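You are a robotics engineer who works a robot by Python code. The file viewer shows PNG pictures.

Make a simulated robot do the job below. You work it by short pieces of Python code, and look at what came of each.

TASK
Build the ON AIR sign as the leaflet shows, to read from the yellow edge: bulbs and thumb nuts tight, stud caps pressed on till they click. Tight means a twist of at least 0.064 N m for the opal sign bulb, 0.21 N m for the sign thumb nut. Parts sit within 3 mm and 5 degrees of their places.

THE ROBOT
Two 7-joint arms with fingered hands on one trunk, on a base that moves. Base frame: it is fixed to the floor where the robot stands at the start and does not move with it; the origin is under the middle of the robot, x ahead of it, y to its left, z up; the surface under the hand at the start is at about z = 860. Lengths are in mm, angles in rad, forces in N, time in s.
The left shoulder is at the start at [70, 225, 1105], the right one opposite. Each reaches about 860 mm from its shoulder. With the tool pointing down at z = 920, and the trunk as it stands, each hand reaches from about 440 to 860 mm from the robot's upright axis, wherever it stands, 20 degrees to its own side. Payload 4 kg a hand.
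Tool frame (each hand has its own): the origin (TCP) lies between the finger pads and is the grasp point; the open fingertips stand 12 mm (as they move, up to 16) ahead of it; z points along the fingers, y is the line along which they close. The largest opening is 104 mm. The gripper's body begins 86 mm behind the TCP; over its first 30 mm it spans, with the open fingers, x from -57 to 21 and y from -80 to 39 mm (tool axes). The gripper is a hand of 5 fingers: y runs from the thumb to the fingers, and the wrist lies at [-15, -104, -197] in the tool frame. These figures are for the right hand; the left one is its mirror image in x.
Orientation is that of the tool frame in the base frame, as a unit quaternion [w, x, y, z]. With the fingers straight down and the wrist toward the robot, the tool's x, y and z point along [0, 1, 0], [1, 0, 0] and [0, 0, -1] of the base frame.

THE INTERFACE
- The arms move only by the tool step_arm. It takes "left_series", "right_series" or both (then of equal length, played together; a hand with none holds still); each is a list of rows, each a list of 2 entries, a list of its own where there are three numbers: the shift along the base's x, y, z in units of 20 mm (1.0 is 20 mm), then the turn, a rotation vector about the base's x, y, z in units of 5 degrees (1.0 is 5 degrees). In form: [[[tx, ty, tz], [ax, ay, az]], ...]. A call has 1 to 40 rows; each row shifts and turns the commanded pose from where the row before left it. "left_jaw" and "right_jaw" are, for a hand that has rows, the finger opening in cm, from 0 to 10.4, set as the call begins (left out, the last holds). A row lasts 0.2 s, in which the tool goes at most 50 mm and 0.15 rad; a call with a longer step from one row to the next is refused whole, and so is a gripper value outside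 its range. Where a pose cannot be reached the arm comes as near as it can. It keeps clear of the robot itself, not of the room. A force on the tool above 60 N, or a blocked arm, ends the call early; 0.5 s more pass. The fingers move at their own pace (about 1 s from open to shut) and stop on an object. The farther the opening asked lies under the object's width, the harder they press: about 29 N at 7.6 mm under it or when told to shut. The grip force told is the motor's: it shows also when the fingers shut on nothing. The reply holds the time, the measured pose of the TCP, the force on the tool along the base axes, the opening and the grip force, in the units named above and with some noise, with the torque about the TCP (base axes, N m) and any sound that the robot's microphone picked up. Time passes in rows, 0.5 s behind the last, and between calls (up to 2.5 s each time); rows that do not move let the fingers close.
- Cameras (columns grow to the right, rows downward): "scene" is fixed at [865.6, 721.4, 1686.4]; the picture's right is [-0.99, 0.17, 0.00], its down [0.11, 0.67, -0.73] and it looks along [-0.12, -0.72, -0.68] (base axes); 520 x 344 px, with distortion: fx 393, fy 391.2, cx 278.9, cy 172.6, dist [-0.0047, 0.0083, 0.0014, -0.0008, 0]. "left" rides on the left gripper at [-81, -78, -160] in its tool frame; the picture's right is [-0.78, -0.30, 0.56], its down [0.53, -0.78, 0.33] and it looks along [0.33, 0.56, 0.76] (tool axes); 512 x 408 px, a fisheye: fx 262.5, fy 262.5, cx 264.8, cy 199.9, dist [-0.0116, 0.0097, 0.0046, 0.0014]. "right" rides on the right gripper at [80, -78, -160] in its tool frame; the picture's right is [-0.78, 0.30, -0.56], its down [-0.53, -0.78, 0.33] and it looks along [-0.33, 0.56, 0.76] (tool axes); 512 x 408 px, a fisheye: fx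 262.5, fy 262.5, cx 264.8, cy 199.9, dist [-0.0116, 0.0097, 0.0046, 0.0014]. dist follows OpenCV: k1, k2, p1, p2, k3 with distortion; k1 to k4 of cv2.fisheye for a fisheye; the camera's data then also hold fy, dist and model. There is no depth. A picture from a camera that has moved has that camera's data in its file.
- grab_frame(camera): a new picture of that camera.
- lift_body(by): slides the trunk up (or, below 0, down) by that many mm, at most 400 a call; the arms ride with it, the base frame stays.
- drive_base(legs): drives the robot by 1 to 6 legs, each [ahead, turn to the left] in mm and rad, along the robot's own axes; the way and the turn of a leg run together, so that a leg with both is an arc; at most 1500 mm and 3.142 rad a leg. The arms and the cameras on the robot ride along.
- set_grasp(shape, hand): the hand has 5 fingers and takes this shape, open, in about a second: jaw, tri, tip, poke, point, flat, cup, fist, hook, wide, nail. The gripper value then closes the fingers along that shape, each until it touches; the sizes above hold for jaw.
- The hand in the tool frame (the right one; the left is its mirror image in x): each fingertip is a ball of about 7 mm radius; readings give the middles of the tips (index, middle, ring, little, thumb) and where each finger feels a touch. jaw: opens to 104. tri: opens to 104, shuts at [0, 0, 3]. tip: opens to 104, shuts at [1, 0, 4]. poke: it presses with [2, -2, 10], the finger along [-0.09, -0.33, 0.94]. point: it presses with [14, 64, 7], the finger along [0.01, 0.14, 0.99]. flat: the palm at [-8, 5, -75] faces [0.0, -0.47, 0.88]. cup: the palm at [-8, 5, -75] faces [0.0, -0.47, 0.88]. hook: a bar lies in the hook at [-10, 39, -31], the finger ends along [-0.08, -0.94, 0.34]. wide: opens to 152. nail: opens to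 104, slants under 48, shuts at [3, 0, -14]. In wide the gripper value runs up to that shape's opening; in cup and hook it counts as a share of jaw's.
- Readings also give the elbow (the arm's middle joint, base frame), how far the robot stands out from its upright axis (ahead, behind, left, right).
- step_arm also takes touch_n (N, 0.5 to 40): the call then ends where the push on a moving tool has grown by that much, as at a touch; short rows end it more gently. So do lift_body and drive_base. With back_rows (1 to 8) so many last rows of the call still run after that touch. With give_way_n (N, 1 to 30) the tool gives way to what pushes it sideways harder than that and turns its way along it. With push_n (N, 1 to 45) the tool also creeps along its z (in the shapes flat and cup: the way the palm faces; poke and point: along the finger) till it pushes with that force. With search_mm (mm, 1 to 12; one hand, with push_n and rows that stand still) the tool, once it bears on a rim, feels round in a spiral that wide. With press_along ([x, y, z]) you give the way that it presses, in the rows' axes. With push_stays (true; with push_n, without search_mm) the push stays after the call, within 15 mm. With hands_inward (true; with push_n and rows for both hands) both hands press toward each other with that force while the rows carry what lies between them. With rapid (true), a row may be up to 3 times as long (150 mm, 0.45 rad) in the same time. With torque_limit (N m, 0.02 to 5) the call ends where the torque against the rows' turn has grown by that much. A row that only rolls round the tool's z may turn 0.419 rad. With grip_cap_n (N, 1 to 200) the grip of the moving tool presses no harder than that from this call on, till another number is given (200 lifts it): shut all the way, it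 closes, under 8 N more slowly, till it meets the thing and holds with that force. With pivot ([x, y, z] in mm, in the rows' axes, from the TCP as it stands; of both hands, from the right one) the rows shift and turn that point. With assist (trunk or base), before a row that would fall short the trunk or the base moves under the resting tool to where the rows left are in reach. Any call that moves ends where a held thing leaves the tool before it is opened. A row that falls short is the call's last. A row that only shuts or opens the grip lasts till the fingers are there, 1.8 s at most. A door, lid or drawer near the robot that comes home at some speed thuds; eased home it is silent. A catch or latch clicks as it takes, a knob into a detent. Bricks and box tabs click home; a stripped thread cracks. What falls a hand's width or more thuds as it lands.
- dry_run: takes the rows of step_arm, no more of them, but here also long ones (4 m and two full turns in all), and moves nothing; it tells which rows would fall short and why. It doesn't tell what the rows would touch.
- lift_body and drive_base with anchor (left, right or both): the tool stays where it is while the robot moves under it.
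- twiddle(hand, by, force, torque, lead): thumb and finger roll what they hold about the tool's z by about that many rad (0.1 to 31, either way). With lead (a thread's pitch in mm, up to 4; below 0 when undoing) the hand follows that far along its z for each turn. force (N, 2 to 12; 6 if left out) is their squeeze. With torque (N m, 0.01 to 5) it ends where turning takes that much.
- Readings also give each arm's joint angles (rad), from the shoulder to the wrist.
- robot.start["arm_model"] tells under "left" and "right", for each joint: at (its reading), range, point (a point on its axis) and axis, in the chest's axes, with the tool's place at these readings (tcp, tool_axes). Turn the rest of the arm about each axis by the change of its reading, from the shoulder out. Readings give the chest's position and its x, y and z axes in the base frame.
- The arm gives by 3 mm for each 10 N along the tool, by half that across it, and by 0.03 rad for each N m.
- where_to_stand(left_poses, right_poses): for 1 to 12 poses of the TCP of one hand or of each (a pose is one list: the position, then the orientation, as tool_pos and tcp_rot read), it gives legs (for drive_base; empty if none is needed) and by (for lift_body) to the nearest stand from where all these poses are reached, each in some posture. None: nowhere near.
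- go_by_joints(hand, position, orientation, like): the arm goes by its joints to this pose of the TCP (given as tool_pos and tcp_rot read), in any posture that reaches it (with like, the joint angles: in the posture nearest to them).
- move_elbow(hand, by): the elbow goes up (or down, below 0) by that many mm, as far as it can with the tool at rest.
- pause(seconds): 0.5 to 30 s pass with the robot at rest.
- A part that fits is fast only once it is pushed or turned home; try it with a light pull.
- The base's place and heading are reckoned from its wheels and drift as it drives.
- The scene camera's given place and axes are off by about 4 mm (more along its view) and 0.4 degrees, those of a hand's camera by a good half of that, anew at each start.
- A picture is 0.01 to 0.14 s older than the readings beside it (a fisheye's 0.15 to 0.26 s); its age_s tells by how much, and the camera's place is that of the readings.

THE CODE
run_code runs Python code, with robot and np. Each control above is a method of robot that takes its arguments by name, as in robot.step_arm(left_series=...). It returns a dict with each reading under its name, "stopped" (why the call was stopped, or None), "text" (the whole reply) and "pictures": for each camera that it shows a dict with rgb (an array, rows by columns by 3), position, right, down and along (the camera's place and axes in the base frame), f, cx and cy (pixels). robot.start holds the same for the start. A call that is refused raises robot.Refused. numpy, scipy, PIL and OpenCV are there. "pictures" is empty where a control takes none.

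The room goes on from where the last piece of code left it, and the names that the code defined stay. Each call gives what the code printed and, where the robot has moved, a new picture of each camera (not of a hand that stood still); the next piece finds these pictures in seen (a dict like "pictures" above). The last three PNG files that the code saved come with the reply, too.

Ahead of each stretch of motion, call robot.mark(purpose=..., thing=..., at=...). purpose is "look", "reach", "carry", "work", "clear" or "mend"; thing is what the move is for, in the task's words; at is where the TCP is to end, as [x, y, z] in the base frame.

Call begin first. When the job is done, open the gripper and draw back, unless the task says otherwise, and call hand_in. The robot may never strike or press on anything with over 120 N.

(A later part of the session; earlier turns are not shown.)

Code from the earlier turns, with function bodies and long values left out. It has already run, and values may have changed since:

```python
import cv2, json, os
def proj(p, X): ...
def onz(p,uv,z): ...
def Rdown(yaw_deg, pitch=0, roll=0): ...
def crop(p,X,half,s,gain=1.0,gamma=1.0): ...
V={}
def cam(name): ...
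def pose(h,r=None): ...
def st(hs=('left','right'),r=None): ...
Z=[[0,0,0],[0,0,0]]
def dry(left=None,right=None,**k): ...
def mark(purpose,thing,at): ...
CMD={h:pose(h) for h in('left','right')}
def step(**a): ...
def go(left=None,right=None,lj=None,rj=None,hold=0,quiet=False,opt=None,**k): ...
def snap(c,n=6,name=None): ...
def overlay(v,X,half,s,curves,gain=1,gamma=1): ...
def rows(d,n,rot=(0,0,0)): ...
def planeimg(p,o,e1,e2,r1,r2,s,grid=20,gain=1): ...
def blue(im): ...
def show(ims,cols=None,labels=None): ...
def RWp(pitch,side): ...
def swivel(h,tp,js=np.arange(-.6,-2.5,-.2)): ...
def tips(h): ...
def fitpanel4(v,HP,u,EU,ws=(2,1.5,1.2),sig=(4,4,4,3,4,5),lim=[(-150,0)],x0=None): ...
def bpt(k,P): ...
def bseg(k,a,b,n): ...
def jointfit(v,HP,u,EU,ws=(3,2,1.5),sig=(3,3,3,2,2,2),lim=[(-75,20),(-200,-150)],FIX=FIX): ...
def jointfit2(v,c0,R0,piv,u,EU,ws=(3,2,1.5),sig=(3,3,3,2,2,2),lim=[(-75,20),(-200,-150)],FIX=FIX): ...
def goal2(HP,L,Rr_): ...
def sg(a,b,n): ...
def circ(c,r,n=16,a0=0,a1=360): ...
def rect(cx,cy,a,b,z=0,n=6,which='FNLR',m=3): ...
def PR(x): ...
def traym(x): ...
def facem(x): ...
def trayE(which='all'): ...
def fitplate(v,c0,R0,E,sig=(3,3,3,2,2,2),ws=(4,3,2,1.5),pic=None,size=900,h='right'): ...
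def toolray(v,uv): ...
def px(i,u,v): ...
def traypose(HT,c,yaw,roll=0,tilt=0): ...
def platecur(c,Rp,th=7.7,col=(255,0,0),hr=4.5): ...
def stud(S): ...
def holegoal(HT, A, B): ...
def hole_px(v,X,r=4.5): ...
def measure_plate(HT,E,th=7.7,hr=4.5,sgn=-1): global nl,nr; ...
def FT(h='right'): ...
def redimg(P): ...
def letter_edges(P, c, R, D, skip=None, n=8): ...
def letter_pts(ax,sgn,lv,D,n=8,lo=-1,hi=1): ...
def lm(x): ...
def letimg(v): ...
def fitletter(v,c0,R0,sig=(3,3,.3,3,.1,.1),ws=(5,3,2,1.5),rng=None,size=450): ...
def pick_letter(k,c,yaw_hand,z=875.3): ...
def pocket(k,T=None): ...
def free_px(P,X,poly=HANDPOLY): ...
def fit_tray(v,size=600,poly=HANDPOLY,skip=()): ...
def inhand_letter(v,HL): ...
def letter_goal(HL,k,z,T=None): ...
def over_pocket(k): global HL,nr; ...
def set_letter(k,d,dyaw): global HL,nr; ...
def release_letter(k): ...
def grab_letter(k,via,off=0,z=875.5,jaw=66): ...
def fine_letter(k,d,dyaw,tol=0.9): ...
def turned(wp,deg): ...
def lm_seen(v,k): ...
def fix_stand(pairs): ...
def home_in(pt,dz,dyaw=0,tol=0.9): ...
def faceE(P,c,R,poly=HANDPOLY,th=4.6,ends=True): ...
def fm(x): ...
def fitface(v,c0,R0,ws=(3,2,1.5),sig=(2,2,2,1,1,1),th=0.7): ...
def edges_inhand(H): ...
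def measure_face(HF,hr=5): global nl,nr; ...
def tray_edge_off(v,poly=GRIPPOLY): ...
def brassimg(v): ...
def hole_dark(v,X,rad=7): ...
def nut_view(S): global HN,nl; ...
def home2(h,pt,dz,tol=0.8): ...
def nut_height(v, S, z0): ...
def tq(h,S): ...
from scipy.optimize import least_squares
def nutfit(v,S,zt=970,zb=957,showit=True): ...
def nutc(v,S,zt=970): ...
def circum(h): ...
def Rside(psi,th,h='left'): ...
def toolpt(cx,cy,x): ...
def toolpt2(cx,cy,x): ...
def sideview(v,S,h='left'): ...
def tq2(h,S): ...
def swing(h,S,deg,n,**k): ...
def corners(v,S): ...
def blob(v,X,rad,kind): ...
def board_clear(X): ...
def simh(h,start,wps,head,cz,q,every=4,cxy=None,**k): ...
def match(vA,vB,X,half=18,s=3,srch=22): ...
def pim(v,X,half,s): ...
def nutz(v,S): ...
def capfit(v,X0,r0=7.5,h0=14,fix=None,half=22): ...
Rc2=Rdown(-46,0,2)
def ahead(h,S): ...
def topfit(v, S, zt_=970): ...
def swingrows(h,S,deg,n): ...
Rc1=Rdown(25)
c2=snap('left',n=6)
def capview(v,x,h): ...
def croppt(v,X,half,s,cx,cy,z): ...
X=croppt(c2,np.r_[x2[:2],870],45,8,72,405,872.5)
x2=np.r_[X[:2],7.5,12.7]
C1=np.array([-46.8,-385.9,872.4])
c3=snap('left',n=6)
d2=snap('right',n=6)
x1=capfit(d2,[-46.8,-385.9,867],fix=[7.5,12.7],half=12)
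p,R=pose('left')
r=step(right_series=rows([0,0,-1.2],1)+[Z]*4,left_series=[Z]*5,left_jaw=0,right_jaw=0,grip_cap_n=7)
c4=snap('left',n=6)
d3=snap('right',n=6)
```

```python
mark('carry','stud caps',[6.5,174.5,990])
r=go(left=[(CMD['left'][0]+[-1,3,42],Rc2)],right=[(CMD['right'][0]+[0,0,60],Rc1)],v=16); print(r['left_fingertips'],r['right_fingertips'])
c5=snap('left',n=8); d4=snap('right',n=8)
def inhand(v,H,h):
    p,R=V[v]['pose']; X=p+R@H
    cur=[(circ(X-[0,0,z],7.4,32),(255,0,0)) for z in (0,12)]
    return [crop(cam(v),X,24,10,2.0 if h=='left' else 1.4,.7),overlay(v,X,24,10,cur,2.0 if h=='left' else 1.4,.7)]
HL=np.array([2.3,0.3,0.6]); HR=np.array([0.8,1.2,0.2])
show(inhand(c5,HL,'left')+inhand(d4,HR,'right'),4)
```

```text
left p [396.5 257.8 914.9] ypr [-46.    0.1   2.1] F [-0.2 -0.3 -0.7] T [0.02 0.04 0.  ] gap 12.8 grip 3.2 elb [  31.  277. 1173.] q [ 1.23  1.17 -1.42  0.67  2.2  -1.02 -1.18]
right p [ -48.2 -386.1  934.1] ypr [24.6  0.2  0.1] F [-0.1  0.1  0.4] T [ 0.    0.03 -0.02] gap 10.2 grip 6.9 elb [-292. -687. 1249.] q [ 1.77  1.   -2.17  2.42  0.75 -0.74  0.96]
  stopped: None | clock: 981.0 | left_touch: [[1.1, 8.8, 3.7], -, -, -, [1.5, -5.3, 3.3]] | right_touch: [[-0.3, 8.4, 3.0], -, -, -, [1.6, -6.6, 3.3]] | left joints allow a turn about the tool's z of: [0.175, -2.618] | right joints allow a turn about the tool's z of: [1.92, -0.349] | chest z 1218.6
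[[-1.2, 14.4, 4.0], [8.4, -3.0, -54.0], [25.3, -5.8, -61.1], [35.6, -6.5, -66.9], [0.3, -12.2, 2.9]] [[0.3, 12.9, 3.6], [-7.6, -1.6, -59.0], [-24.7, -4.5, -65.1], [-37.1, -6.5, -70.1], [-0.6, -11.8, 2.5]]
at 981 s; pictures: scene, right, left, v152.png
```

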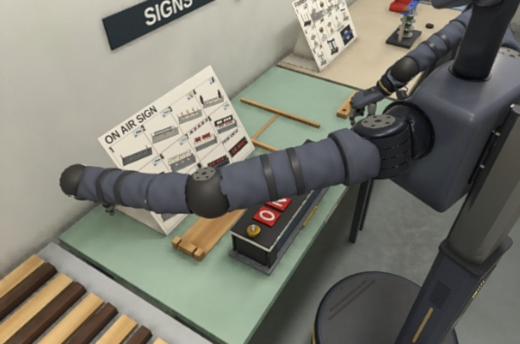

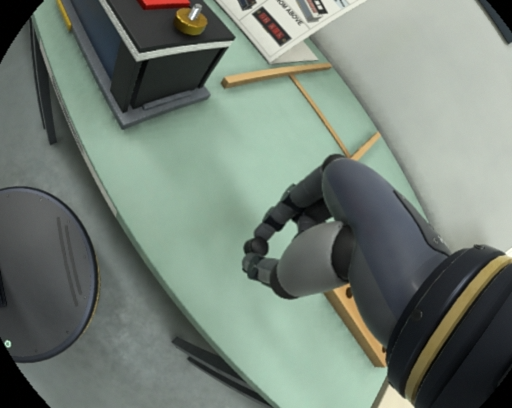

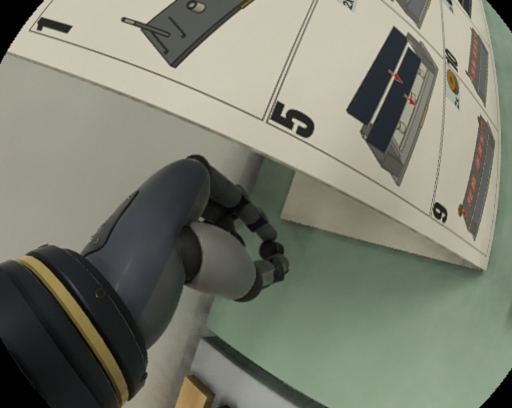

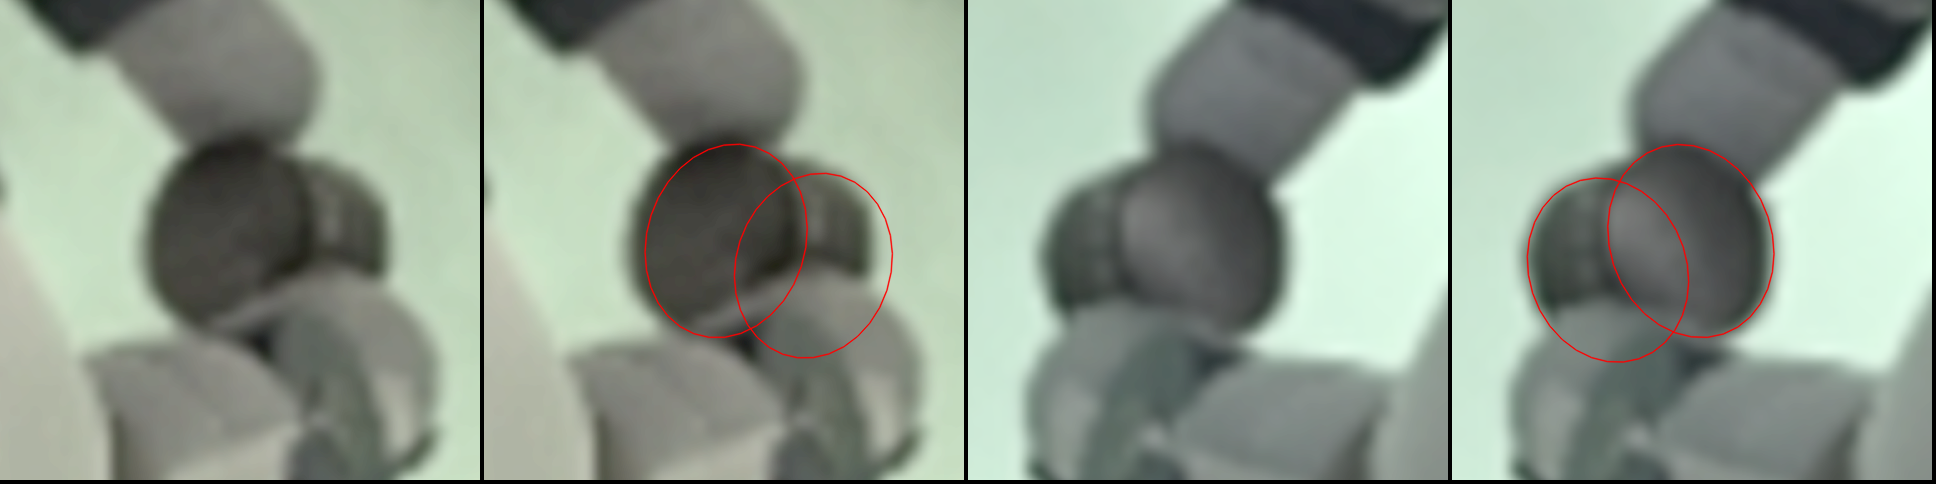

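```python
X=croppt(c5,V[c5]['pose'][0]+V[c5]['pose'][1]@HL,24,10,229,235,V[c5]['pose'][0][2]-0.6); HL=V[c5]['pose'][1].T@(X-V[c5]['pose'][0]); print('HL',HL)
SL=np.array([8.,174.5]); SRr=np.array([4.3,-191.8]); RL=Rdown(-80,0,2)
pL=np.r_[SL,1010]-RL@HL*[1,1,0]; pR=np.r_[SRr,1010]-Rc1@HR*[1,1,0]
wl=[(np.array([378,305,950.]),Rc2),(np.array([175,305,1022.]),Rdown(-62,0,2)),(pL+[0,0,8],RL),(pL,RL)]
wr=[(np.array([-35,-360,1010.]),Rc1),(pR+[0,0,8],Rc1),(pR,Rc1)]
dry(left=wl+[(pL-[0,0,25],RL)],right=wr+[(pR-[0,0,25],Rc1)])
r=go(left=wl,right=wr,v=30,hold=2)
c6=snap('left',n=8); d5=snap('right',n=8)
def overstud(v,H,S,h):
    p,R=V[v]['pose']; X=p+R@H
    cur=[(circ(X-[0,0,z],7.4,32),(255,0,0)) for z in (0,12)]+[(circ(np.r_[S,z],3.7,24),(255,0,255)) for z in (985,970)]+[(circ(np.r_[S,970],14.7,32),(0,255,255))]
    print(h,'cap',np.round(X,1),'stud',S)
    return [crop(cam(v),np.r_[S,985],36,7,1.3,.7),overlay(v,np.r_[S,985],36,7,cur,1.3,.7)]
show(overstud(c6,HL,SL,'left')+overstud(d5,HR,SRr,'right'),2)
```

```text
HL [3.09033267 1.18501717 0.71311199]
17 rows: every row is in reach
left fingertips at the last pose, as now bent (base frame): [[799.0, 121.0, 982.0], [814.0, 132.0, 1040.0], [830.0, 126.0, 1047.0], [840.0, 122.0, 1054.0], [813.0, 143.0, 983.0]]
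right fingertips at the last pose, as now bent (base frame): [[583.0, -150.0, 983.0], [566.0, -155.0, 1046.0], [558.0, -171.0, 1052.0], [554.0, -182.0, 1057.0], [558.0, -145.0, 984.0]]
left p [   3.1  172.2 1010.8] ypr [-79.9  -0.1   1.9] F [ 1.4  0.2 -0.2] T [ 0.02 -0.02 -0.03] gap 11.8 grip 2.7 elb [-298.  364. 1266.] q [ 1.35  2.31 -1.51  2.29  2.22 -1.08 -1.25]
right p [   2.7 -194.  1011.9] ypr [24.6  0.1  0.1] F [ 0.5 -0.9  0.3] T [-0.01  0.02  0.02] gap 10.2 grip 7.5 elb [-109. -545. 1312.] q [ 1.89  0.26 -1.86  2.26  1.   -1.03  1.44]
  stopped: None | clock: 985.2 | left_mean force: [-0.48, -0.43, -0.11] | left_touch: [[1.8, 8.7, 3.6], -, -, -, [1.4, -6.1, 2.7]] | right_mean force: [0.48, -0.19, -0.04] | right_touch: [[-1.1, 9.0, 2.7], -, -, -, [1.3, -7.1, 2.6]] | left joints allow a turn about the tool's z of: [2.793, -0.698] | right joints allow a turn about the tool's z of: [1.92, -0.698] | chest z 1216.8
left cap [   6.3  171.5 1010.2] stud [  8.  174.5]
right cap [   3.4 -192.7 1011.7] stud [   4.3 -191.8]
at 985 s; pictures: scene, right, left, v153.png
```

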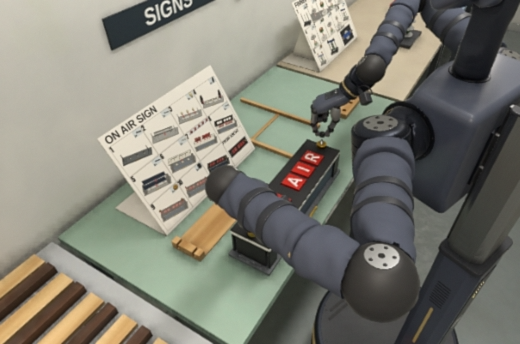

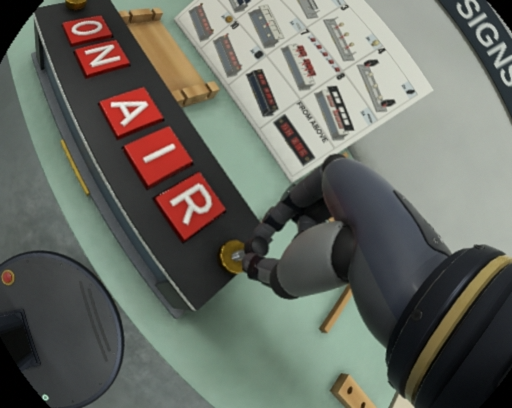

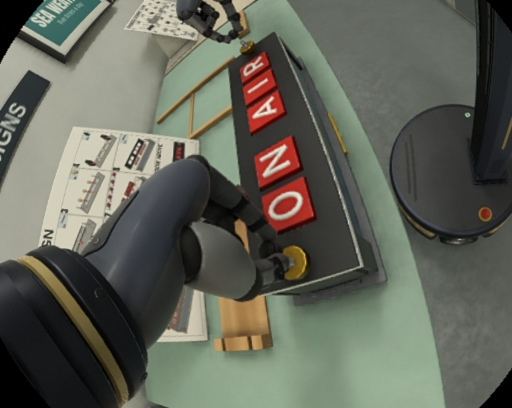

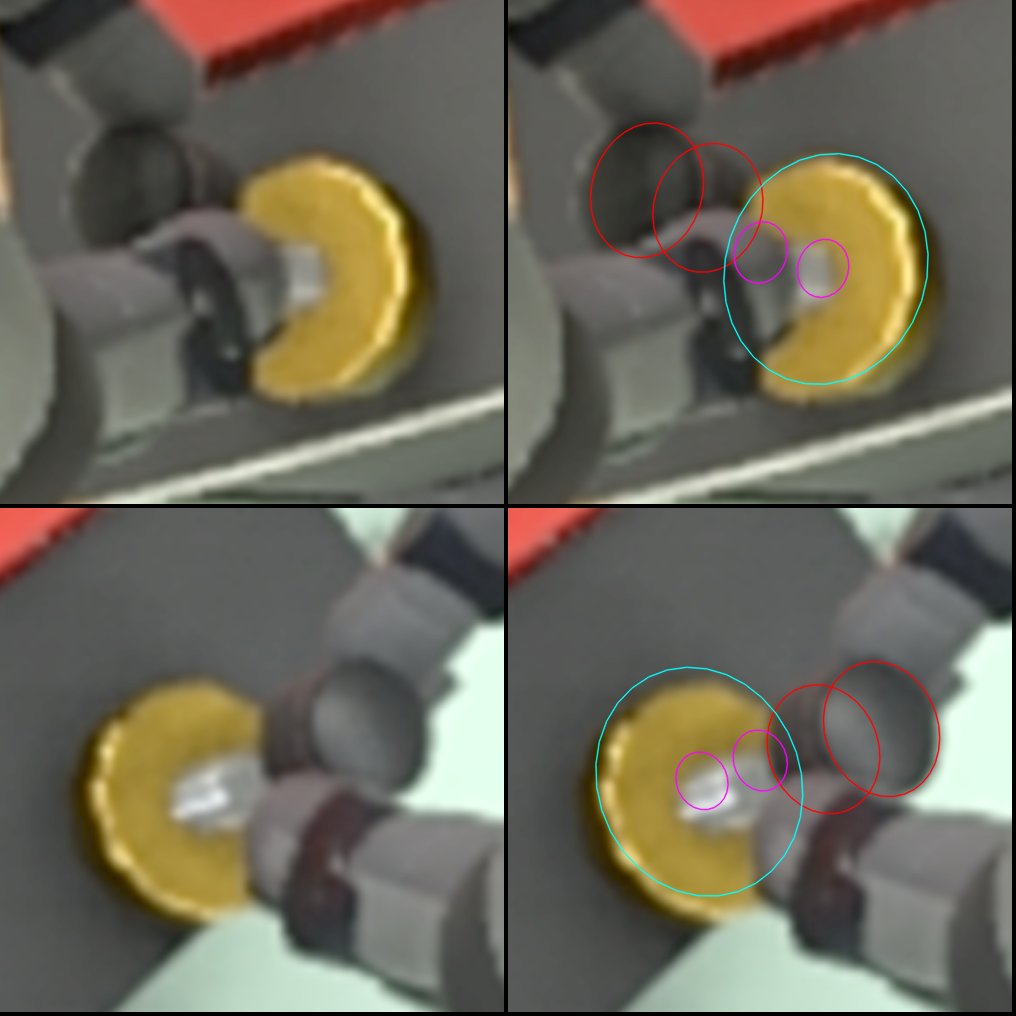

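```python
def rimfit(v,S,z,r0,chan,amask,rng=4):
    # fit a circle of radius r0 on plane z to the strongest outward fall (chan) along rays in amask(angle from the camera's direction)
    P=cam(v); rgb=P['rgb'].astype(np.float32); img=chan(rgb); S=np.array(S[:2],float)
    pc=V[v]['pose'][0]+V[v]['pose'][1]@np.array([-81 if v[0]=='L' else 80,-78,-160.])
    for it in range(3):
        ac=np.arctan2(pc[1]-S[1],pc[0]-S[0]); da=np.array([a for a in np.arange(-180,180,4) if amask(a)]); a=ac+np.radians(da); rr=np.arange(r0-rng,r0+rng,.1)
        X=np.r_[S,z]+np.stack([np.cos(a)[:,None]*rr,np.sin(a)[:,None]*rr,0*a[:,None]*rr],-1); uv=proj(P,X).astype(np.float32)
        pr=cv2.remap(img,uv[...,0],uv[...,1],cv2.INTER_CUBIC); g=cv2.GaussianBlur(np.gradient(pr,axis=1),(0,0),sigmaX=3,sigmaY=.1); e=rr[g.argmin(1)]
        f=least_squares(lambda x:np.r_[np.hypot(e*np.cos(a)-x[0],e*np.sin(a)-x[1])-r0-x[2],x[2]*1.5],[0,0,0],loss='soft_l1',f_scale=.3); S=S+f.x[:2]; rng=max(2,rng-1)
    print(v,'centre',np.round(S,1),'r',round(r0+f.x[2],2),'rms',np.round(f.fun.std(),2)); return S
bright=lambda x:(x[...,0]+x[...,1])/2-x[...,2]*.5
SLc=rimfit(c6,[9.5,175.5],971,14.7,bright,lambda a:-135<a<75)
SRc=rimfit(d5,[3,-194],971,14.7,bright,lambda a:-75<a<135)
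ims=[]
for v,S_,H in ((c6,SLc,HL),(d5,SRc,HR)):
    p,R=V[v]['pose']; X=p+R@H
    ims.append(planeimg(cam(v),np.r_[S_,971],[1,0,0],[0,-1,0],(-20,20),(-20,20),12,grid=5,gain=1.2))
    ims.append(planeimg(cam(v),X,[1,0,0],[0,-1,0],(-13.33,13.33),(-13.33,13.33),18,grid=2.5,gain=2.2))
show(ims,4)
```

```text
L_244 centre [  9.5 175.6] r 14.71 rms 0.51
R_245 centre [   3.  -194.3] r 14.87 rms 0.67
at 985 s; pictures: v154.png
```

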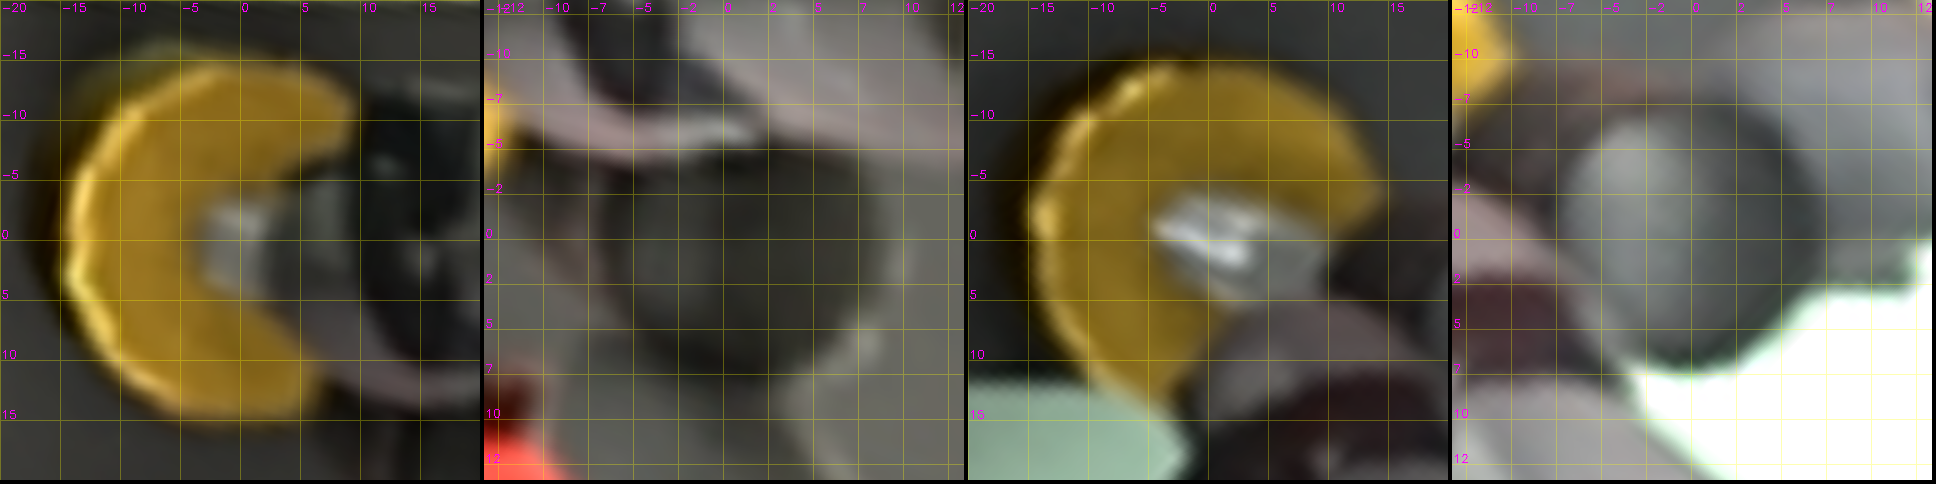

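```python
HL=HL+pose('left')[1].T@np.array([0.8,-0.4,0]); HR=HR+pose('right')[1].T@np.array([0,0.1,0])
def capoff():
    global c7,d6
    c7=snap('left',n=8); d6=snap('right',n=8); out={}; ims=[]
    for h,v,S0,H,m in (('left',c7,SLc,HL,lambda a:-120<a<65),('right',d6,SRc,HR,lambda a:-65<a<120)):
        S_=rimfit(v,S0,971,14.7,bright,m); p,R=V[v]['pose']; X=p+R@H; out[h]=S_-X[:2]
        print(h,'cap',np.round(X,1),'need',np.round(out[h],1),'cmd-pose',np.round(CMD[h][0]-p,1))
        ims.append(planeimg(cam(v),np.r_[S_,971],[1,0,0],[0,-1,0],(-20,20),(-20,20),12,grid=5,gain=1.2))
        ims.append(planeimg(cam(v),X,[1,0,0],[0,-1,0],(-13.33,13.33),(-13.33,13.33),18,grid=2.5,gain=2.2))
    show(ims,4); return out
r=step(left_series=rows([1.3,2.0,-7],2)+[Z]*2,right_series=rows([-0.6,-1.6,-8],2)+[Z]*2)
off=capoff()
```

```text
L_246 centre [  9.9 176.9] r 14.87 rms 0.43
left cap [   9.3  174.8 1002.7] need [0.6 2.1] cmd-pose [ 0.8  1.3 -0.3]
R_247 centre [   3.4 -193.3] r 14.74 rms 0.49
right cap [   3.9 -195.1 1002.6] need [-0.5  1.8] cmd-pose [-0.2  1.8 -0.8]
at 986 s; pictures: scene, right, left, v155.png
```

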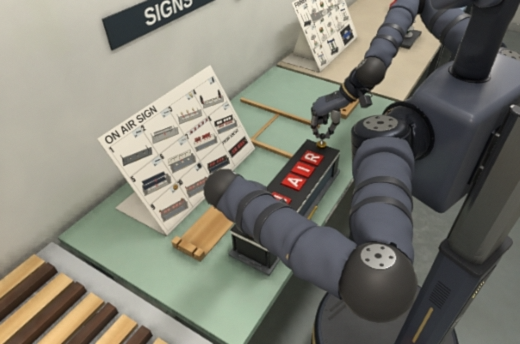

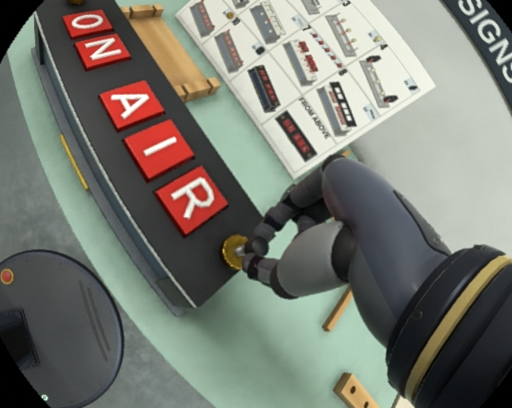

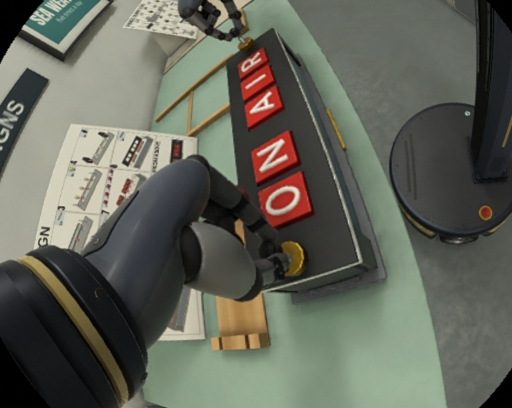

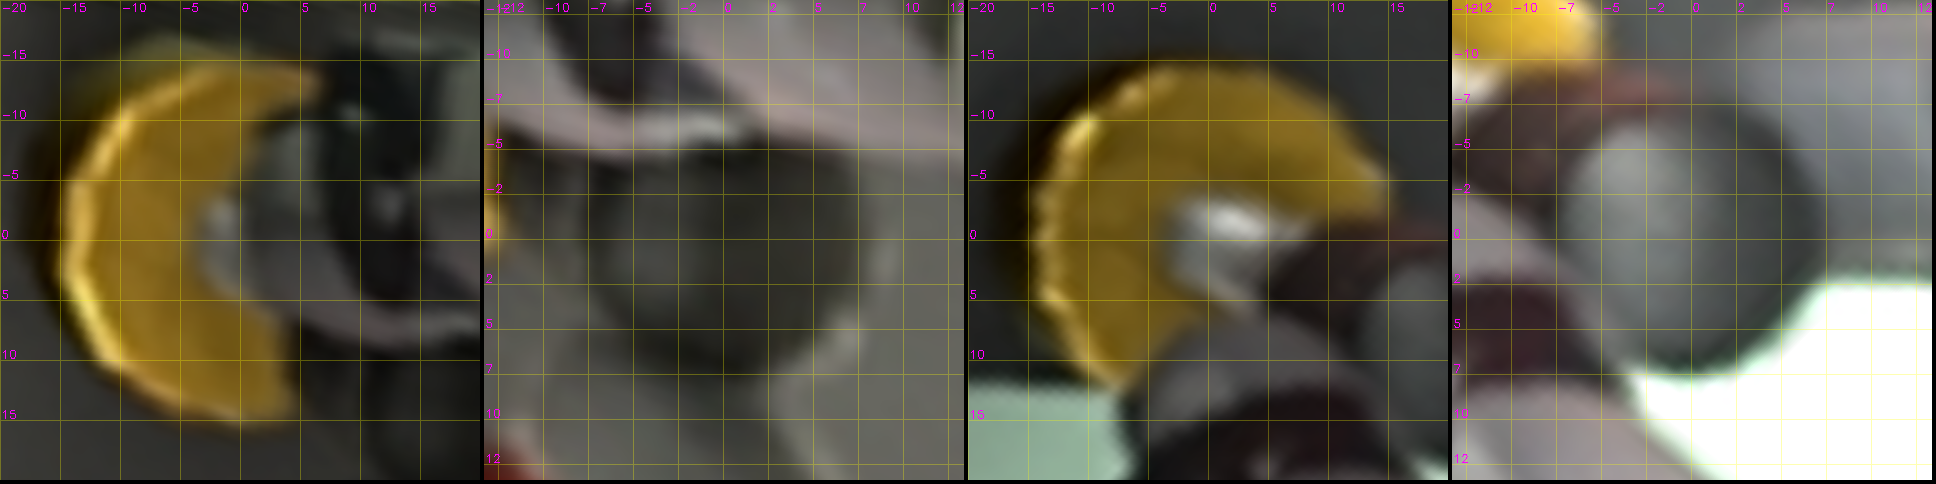

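```python
r=step(left_series=rows([0.4,1.4,-2],1)+[Z]*2,right_series=rows([-0.3,1.2,-2],1)+[Z]*2)
off=capoff()
```

```text
L_248 centre [  9.6 176.5] r 14.8 rms 0.87
left cap [   9.6  176.2 1000.7] need [0.  0.3] cmd-pose [ 0.9  1.3 -0.3]
R_249 centre [   2.6 -193.2] r 14.05 rms 0.6
right cap [   3.6 -193.9 1001. ] need [-1.   0.7] cmd-pose [-0.2  1.8 -1.2]
at 987 s; pictures: scene, v156.png
```

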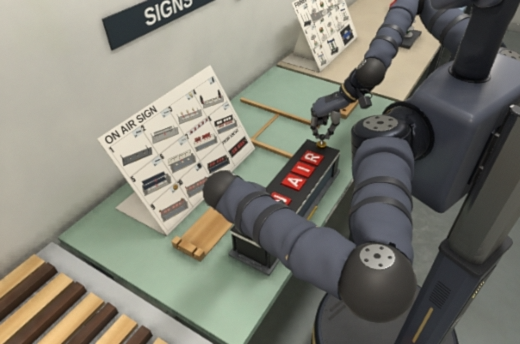

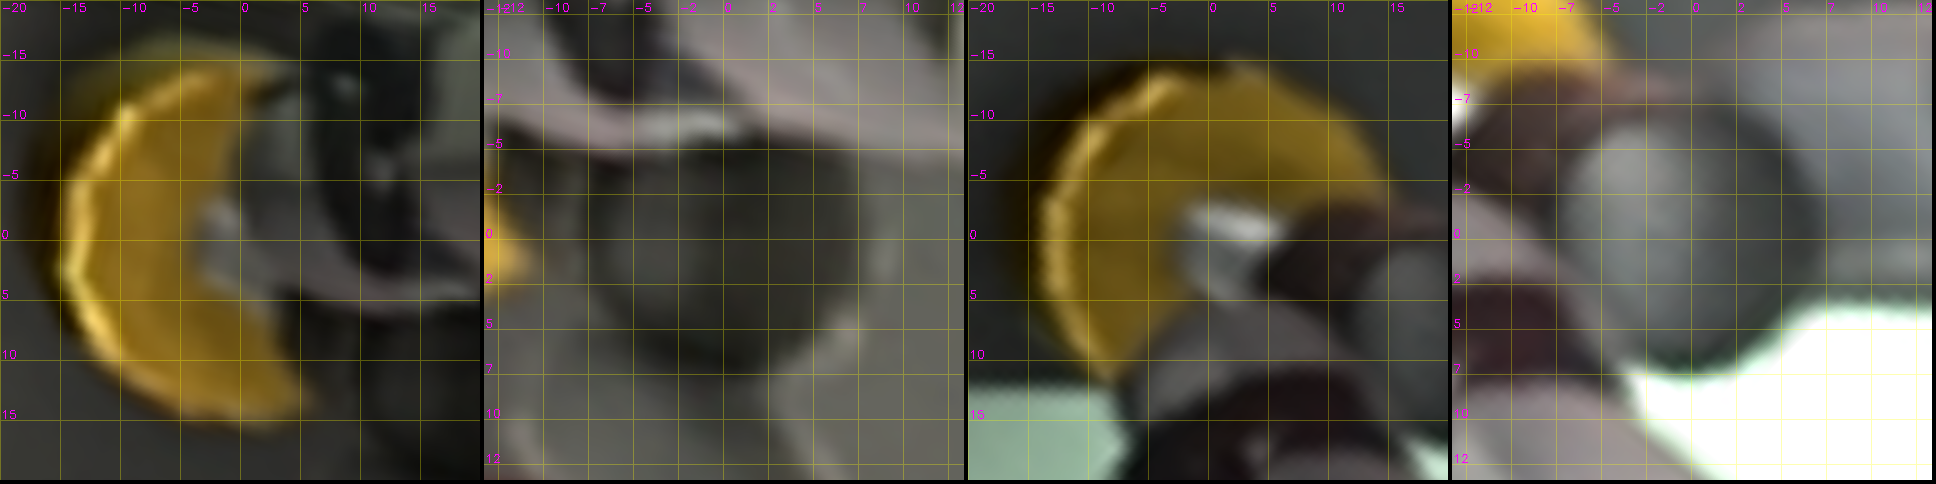

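```python
mark('carry','left stud cap',[6.5,176.5,987])
r=step(left_series=rows([0,0,-13],13),touch_n=1.6); st('left'); print(r['left_fingertips'])
c8=snap('left',n=8); d7=snap('right',n=6)
p,R=pose('left'); S_=np.array([9.6,176.3])
show(inhand(c8,HL,'left')+inhand(c7,HL,'left'),4)
show([crop(cam(d7),np.r_[S_,980],14,24,1.3,.7)],1)
```

```text
left p [  4.3 176.9 992.1] ypr [-79.9  -0.1   1.9] F [-0.1  0.1  0.1] T [-0.01  0.02  0.04] gap 11.9 grip 3.1 elb [-294.  367. 1260.] q [ 1.35  2.29 -1.58  2.27  2.19 -1.04 -1.29]
  stopped: stopped in row 12 (left hand): the force on the tool changed by as much as was asked; the commanded pose now lies on the row's line, as far along as the tool got | clock: 989.7 | left_touch: [[2.3, 8.8, 3.4], -, -, -, [2.7, -6.1, 2.4]] | right_touch: [[0.4, 9.0, 3.4], -, -, -, [0.7, -7.2, 3.1]] | left joints allow a turn about the tool's z of: [2.793, -0.698] | stopped in row 12 (left hand): the force on the tool changed by as much as was asked; the commanded pose now lies on the row's line, as far along as the tool got | chest z 1216.8
[[0.2, 13.6, 4.6], [9.2, -3.1, -53.9], [24.8, -5.9, -61.9], [35.6, -6.5, -66.9], [-0.3, -12.4, 2.7]]
at 990 s; pictures: scene, left, v157.png, v158.png
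```

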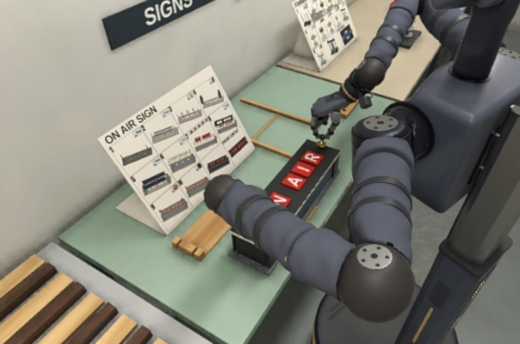

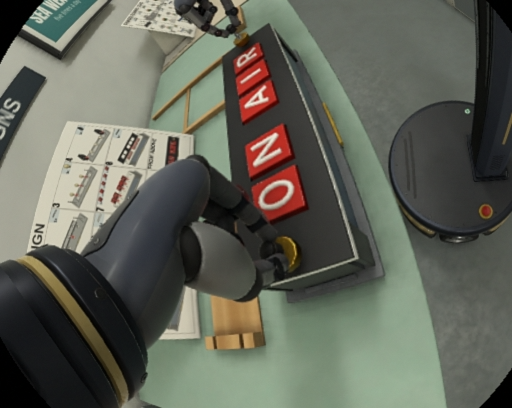

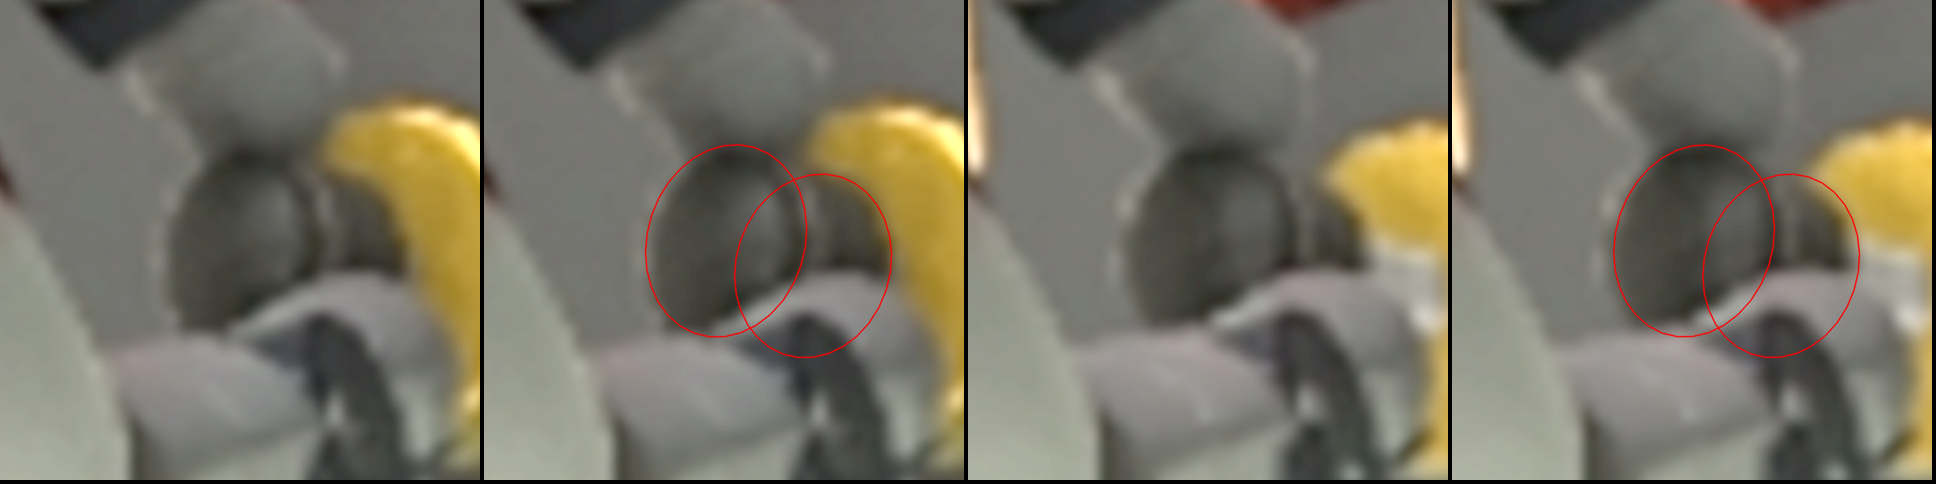

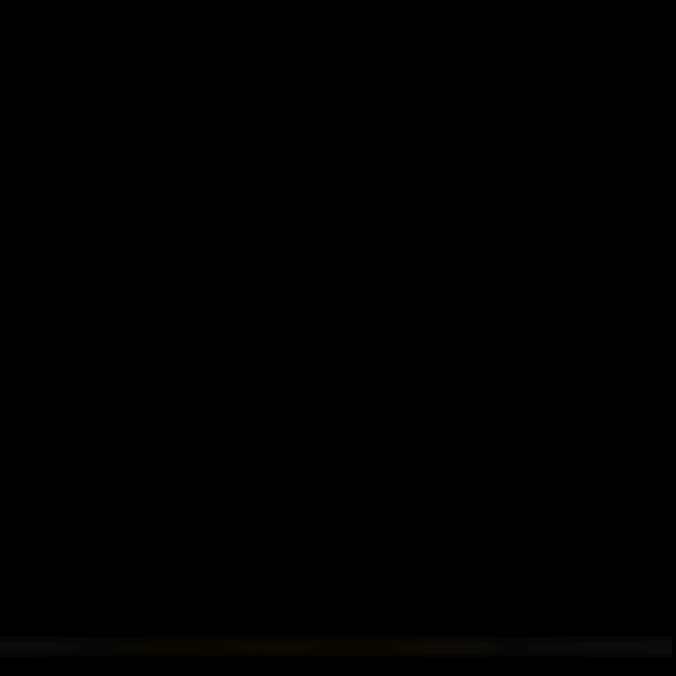

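```python
mark('carry','right stud cap',[3,-194,990])
r=step(right_series=rows([0,0,-13],13),touch_n=1.8); st('right'); print(r['right_fingertips'])
d8=snap('right',n=8); c9=snap('left',n=8)
show(inhand(d8,HR,'right')+inhand(d6,HR,'right'),4)
show([crop(cam(c9),np.r_[3.5,-193.5,982],16,22,1.3,.7)],1)
```

```text
right p [   1.3 -194.2  989.2] ypr [24.6  0.2  0.1] F [ 0.3 -0.5  0.7] T [0.01 0.01 0.  ] gap 10.2 grip 7.0 elb [-104. -544. 1292.] q [ 1.83  0.26 -1.9   2.26  0.91 -1.03  1.46]
  stopped: stopped in row 13 (right hand): the force on the tool changed by as much as was asked; the commanded pose now lies on the row's line, as far along as the tool got | clock: 993.1 | left_touch: [[1.9, 8.8, 2.7], -, -, -, [2.3, -5.9, 3.0]] | right_touch: [[0.6, 8.9, 3.0], -, -, -, [0.6, -6.8, 2.1]] | right joints allow a turn about the tool's z of: [1.745, -0.524] | stopped in row 13 (right hand): the force on the tool changed by as much as was asked; the commanded pose now lies on the row's line, as far along as the tool got | chest z 1216.8
[[0.3, 12.9, 3.6], [-7.6, -1.6, -59.0], [-24.7, -4.5, -65.1], [-37.1, -6.5, -70.1], [0.1, -12.2, 3.0]]
at 993 s; pictures: scene, right, v159.png, v160.png
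```

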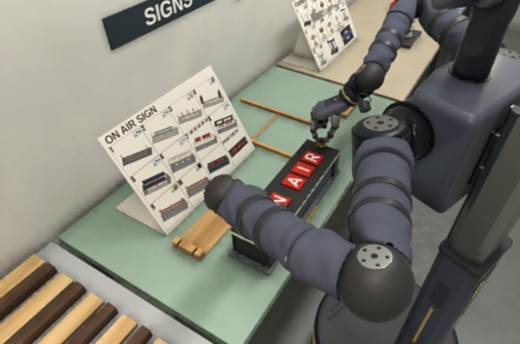

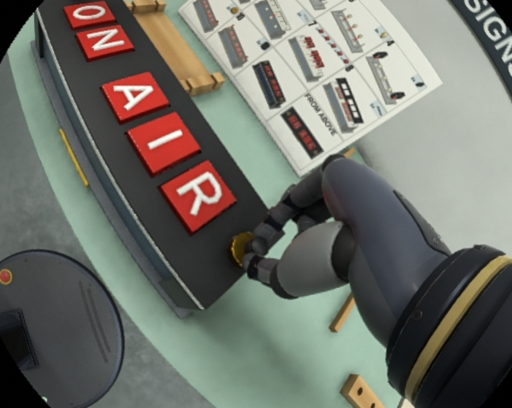

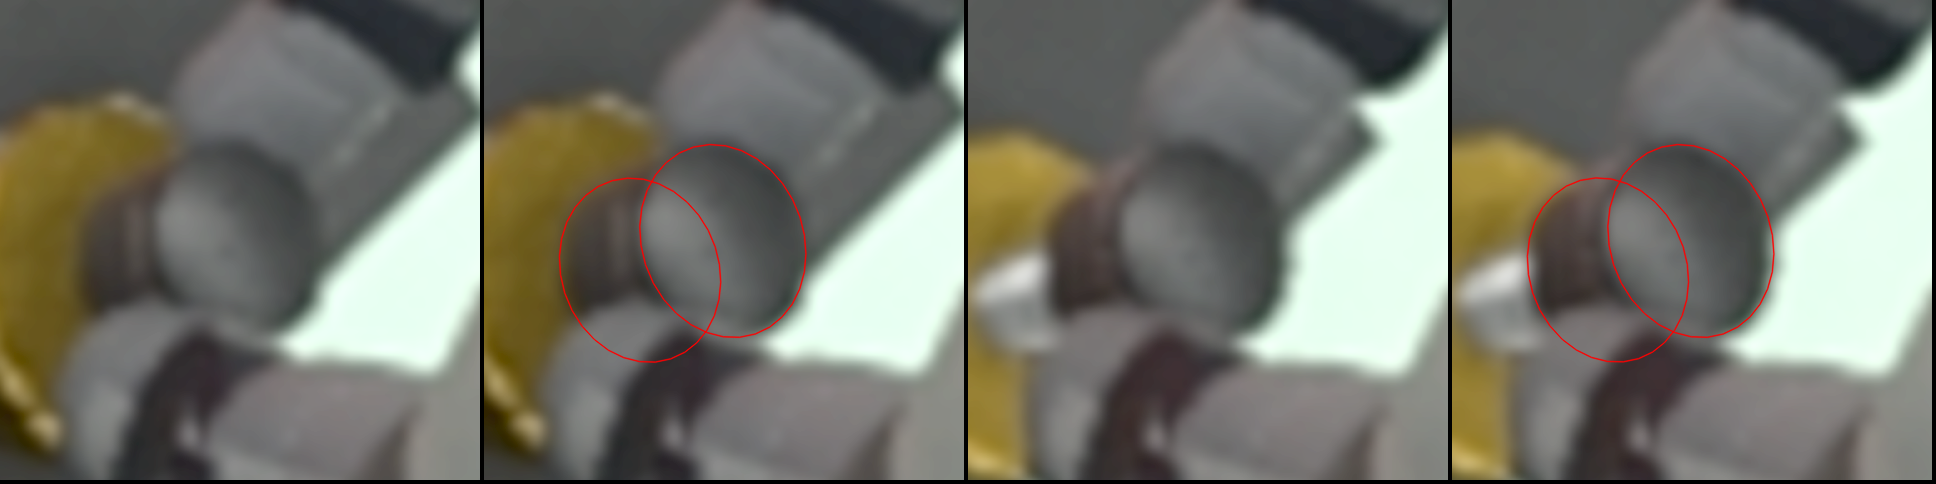

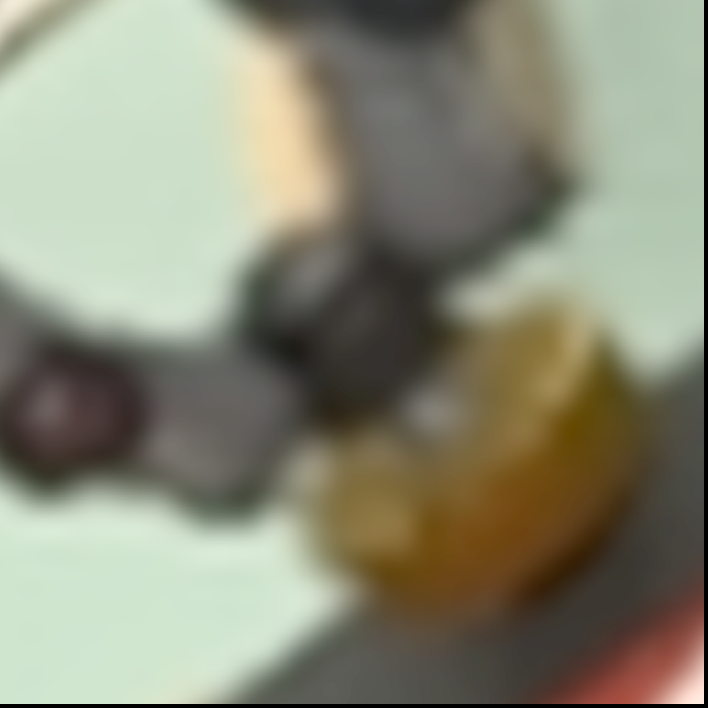

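```python
mark('work','right stud cap',[3,-194,985])
r=step(right_series=[Z]+rows([0,0,-7],7)+[Z],right_jaw=0,grip_cap_n=14,touch_n=14); st('right'); print(r['right_fingertips'])
d9=snap('right',n=8); c10=snap('left',n=8)
show(inhand(d9,HR,'right')+[crop(cam(c10),np.r_[3.5,-193.5,982],16,15,1.3,.7)],3)
```

```text
right p [   2.6 -194.2  987.3] ypr [24.6  0.6  0.2] F [ 1.4 -3.2  8.6] T [ 0.04 -0.05 -0.03] gap 9.5 grip 13.9 elb [-101. -545. 1290.] q [ 1.82  0.26 -1.9   2.26  0.89 -1.04  1.46]
  stopped: None | clock: 995.0 | left_touch: [[1.9, 9.1, 2.5], -, -, -, [2.1, -5.5, 3.2]] | right_touch: [[1.4, 9.3, 3.7], -, -, -, [3.1, -7.4, 2.8]] | right joints allow a turn about the tool's z of: [1.745, -0.524] | heard: snap | chest z 1216.5
[[0.3, 12.9, 3.6], [-7.6, -1.6, -59.0], [-24.7, -4.5, -65.1], [-37.1, -6.5, -70.1], [2.3, -11.4, 2.8]]
at 995 s; pictures: scene, right, v161.png
```

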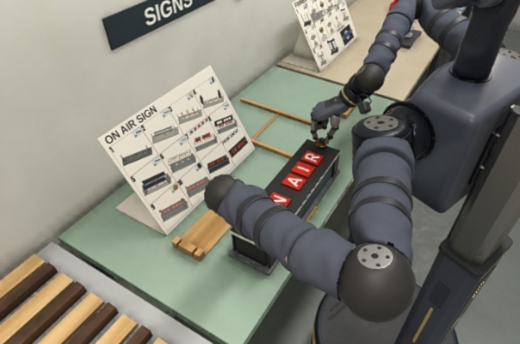

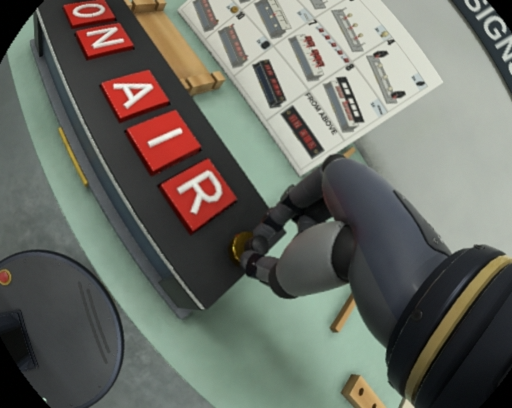

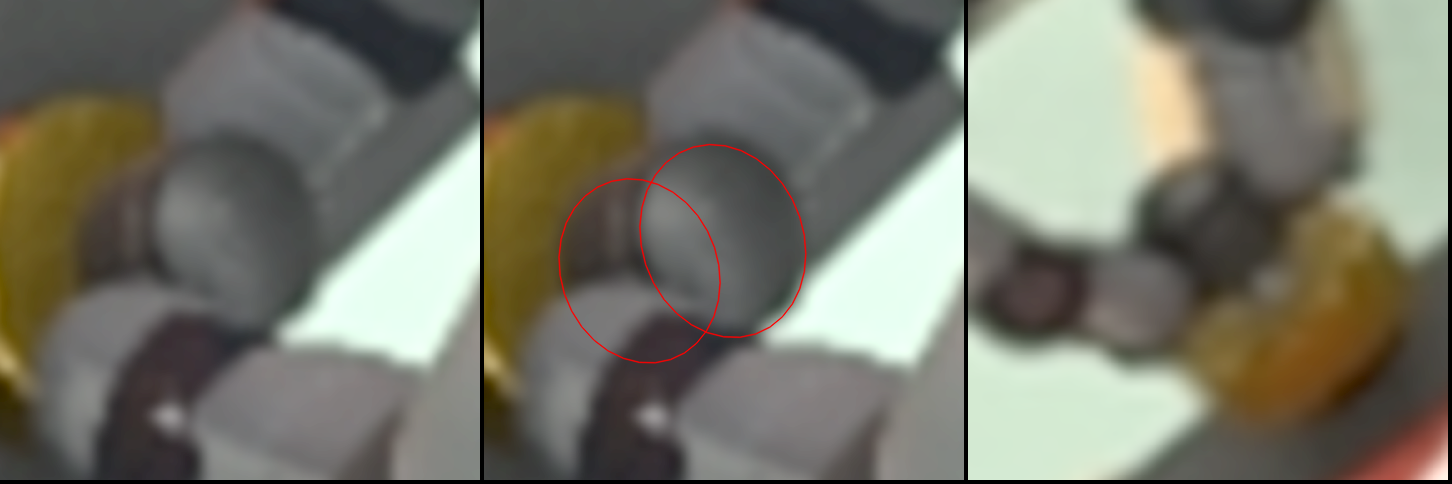

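```python
z0=pose('right')[0][2]
r=step(right_series=rows([0,0,8.0],4)+[Z]*2); st('right'); print('rose',pose('right')[0][2]-z0,r['right_fingertips'])
d10=snap('right',n=8); c11=snap('left',n=8)
show(inhand(d10,HR,'right')+[crop(cam(c11),np.r_[3.5,-193.5,982],16,15,1.3,.7)],3)
```

```text
right p [   3.3 -194.4  989.1] ypr [24.8  0.1  0.2] F [ 0.  -0.4 -5.4] T [-0.   -0.03 -0.01] gap 9.0 grip 13.9 elb [-106. -545. 1294.] q [ 1.83  0.26 -1.89  2.26  0.91 -1.03  1.46]
  stopped: None | clock: 996.3 | left_mean force: [-1.76, 0.99, -0.15] | left_touch: [[2.2, 9.7, 3.2], -, -, -, [2.5, -6.1, 2.2]] | right_mean force: [0.3, -0.19, -6.43] | right_touch: [[1.3, 9.6, 3.6], -, -, -, [1.3, -7.1, 2.8]] | right joints allow a turn about the tool's z of: [1.745, -0.524] | chest z 1216.1
rose 1.8000000000000682 [[0.2, 13.3, 3.8], [-7.6, -1.6, -59.0], [-24.7, -4.5, -65.1], [-37.1, -6.5, -70.1], [2.6, -11.7, 3.4]]
at 996 s; pictures: scene, v162.png
```

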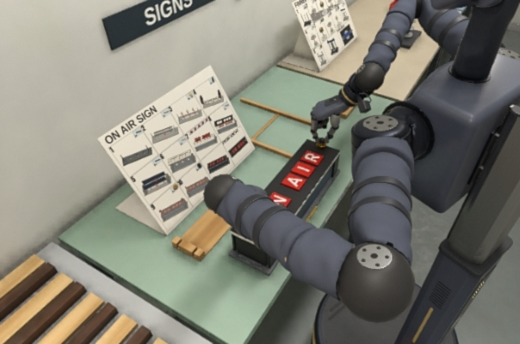

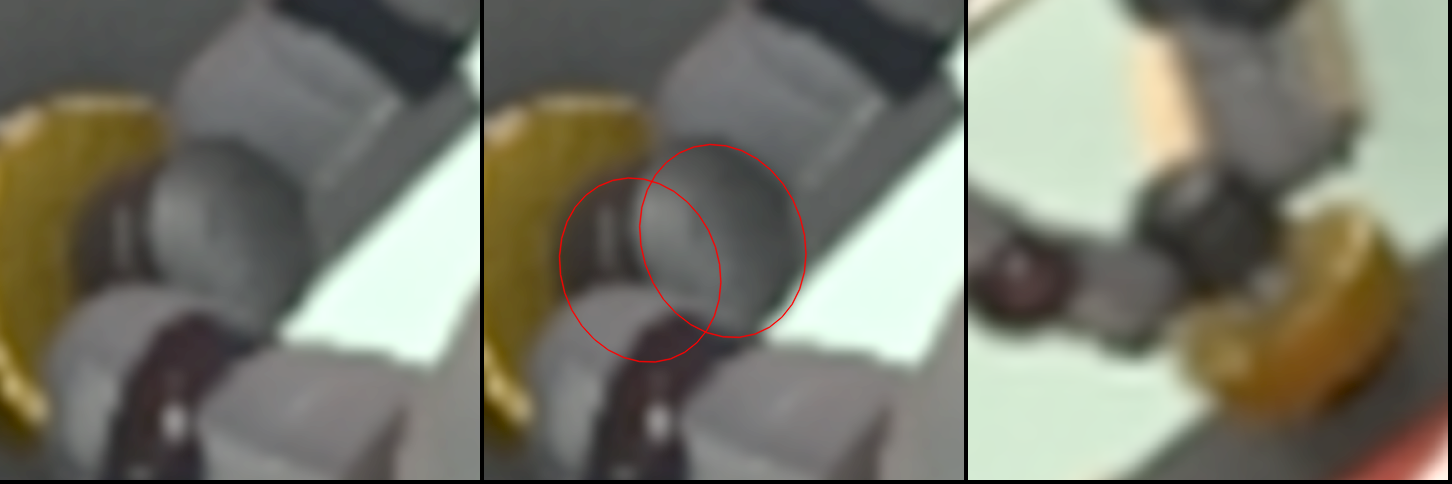

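```python
mark('clear','right stud cap',[3,-194,1030])
r=step(right_series=rows([0,0,-1.5],1)+[Z]+rows([0,0,42],3),right_jaw=3.2); st('right')
mark('work','left stud cap',[6.5,176.5,987])
r=step(left_series=[Z]+rows([0.6,0,-8],8)+[Z],left_jaw=0,grip_cap_n=14,touch_n=13); st('left'); print(r['left_fingertips'])
c12=snap('left',n=8)
show(inhand(c12,HL,'left')+[crop(cam(c12),np.r_[3.5,-193.5,982],16,15,1.3,.7)],3)
```

```text
right p [   0.  -194.1 1031.8] ypr [24.8  0.2  0.1] F [ 0.7 -0.4  0.7] T [-0.   -0.03 -0.02] gap 31.7 grip 0.1 elb [-116. -545. 1324.] q [ 1.93  0.28 -1.82  2.27  1.07 -1.03  1.4 ]
  stopped: None | clock: 997.8 | left_touch: [[1.6, 8.5, 2.9], -, -, -, [1.5, -5.8, 3.1]] | right joints allow a turn about the tool's z of: [1.92, -4.014] | chest z 1216.0
left p [  2.1 178.8 984.9] ypr [-79.8  -0.2   1.6] F [-8.5 -0.5  1. ] T [0. 0. 0.] gap 9.1 grip 14.2 elb [-294.  367. 1260.] q [ 1.34  2.29 -1.61  2.26  2.18 -1.03 -1.3 ]
  stopped: None | clock: 1000.1 | left_touch: [[1.1, 7.4, 4.4], -, -, -, [0.5, -1.7, 1.2]] | left joints allow a turn about the tool's z of: [2.793, -0.698] | chest z 1217.3
[[-2.9, 5.6, 0.9], [9.0, -1.6, -57.7], [24.2, -3.9, -65.2], [35.9, -5.7, -70.0], [-3.4, -4.1, 0.3]]
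at 1000 s; pictures: scene, right, left, v163.png
```

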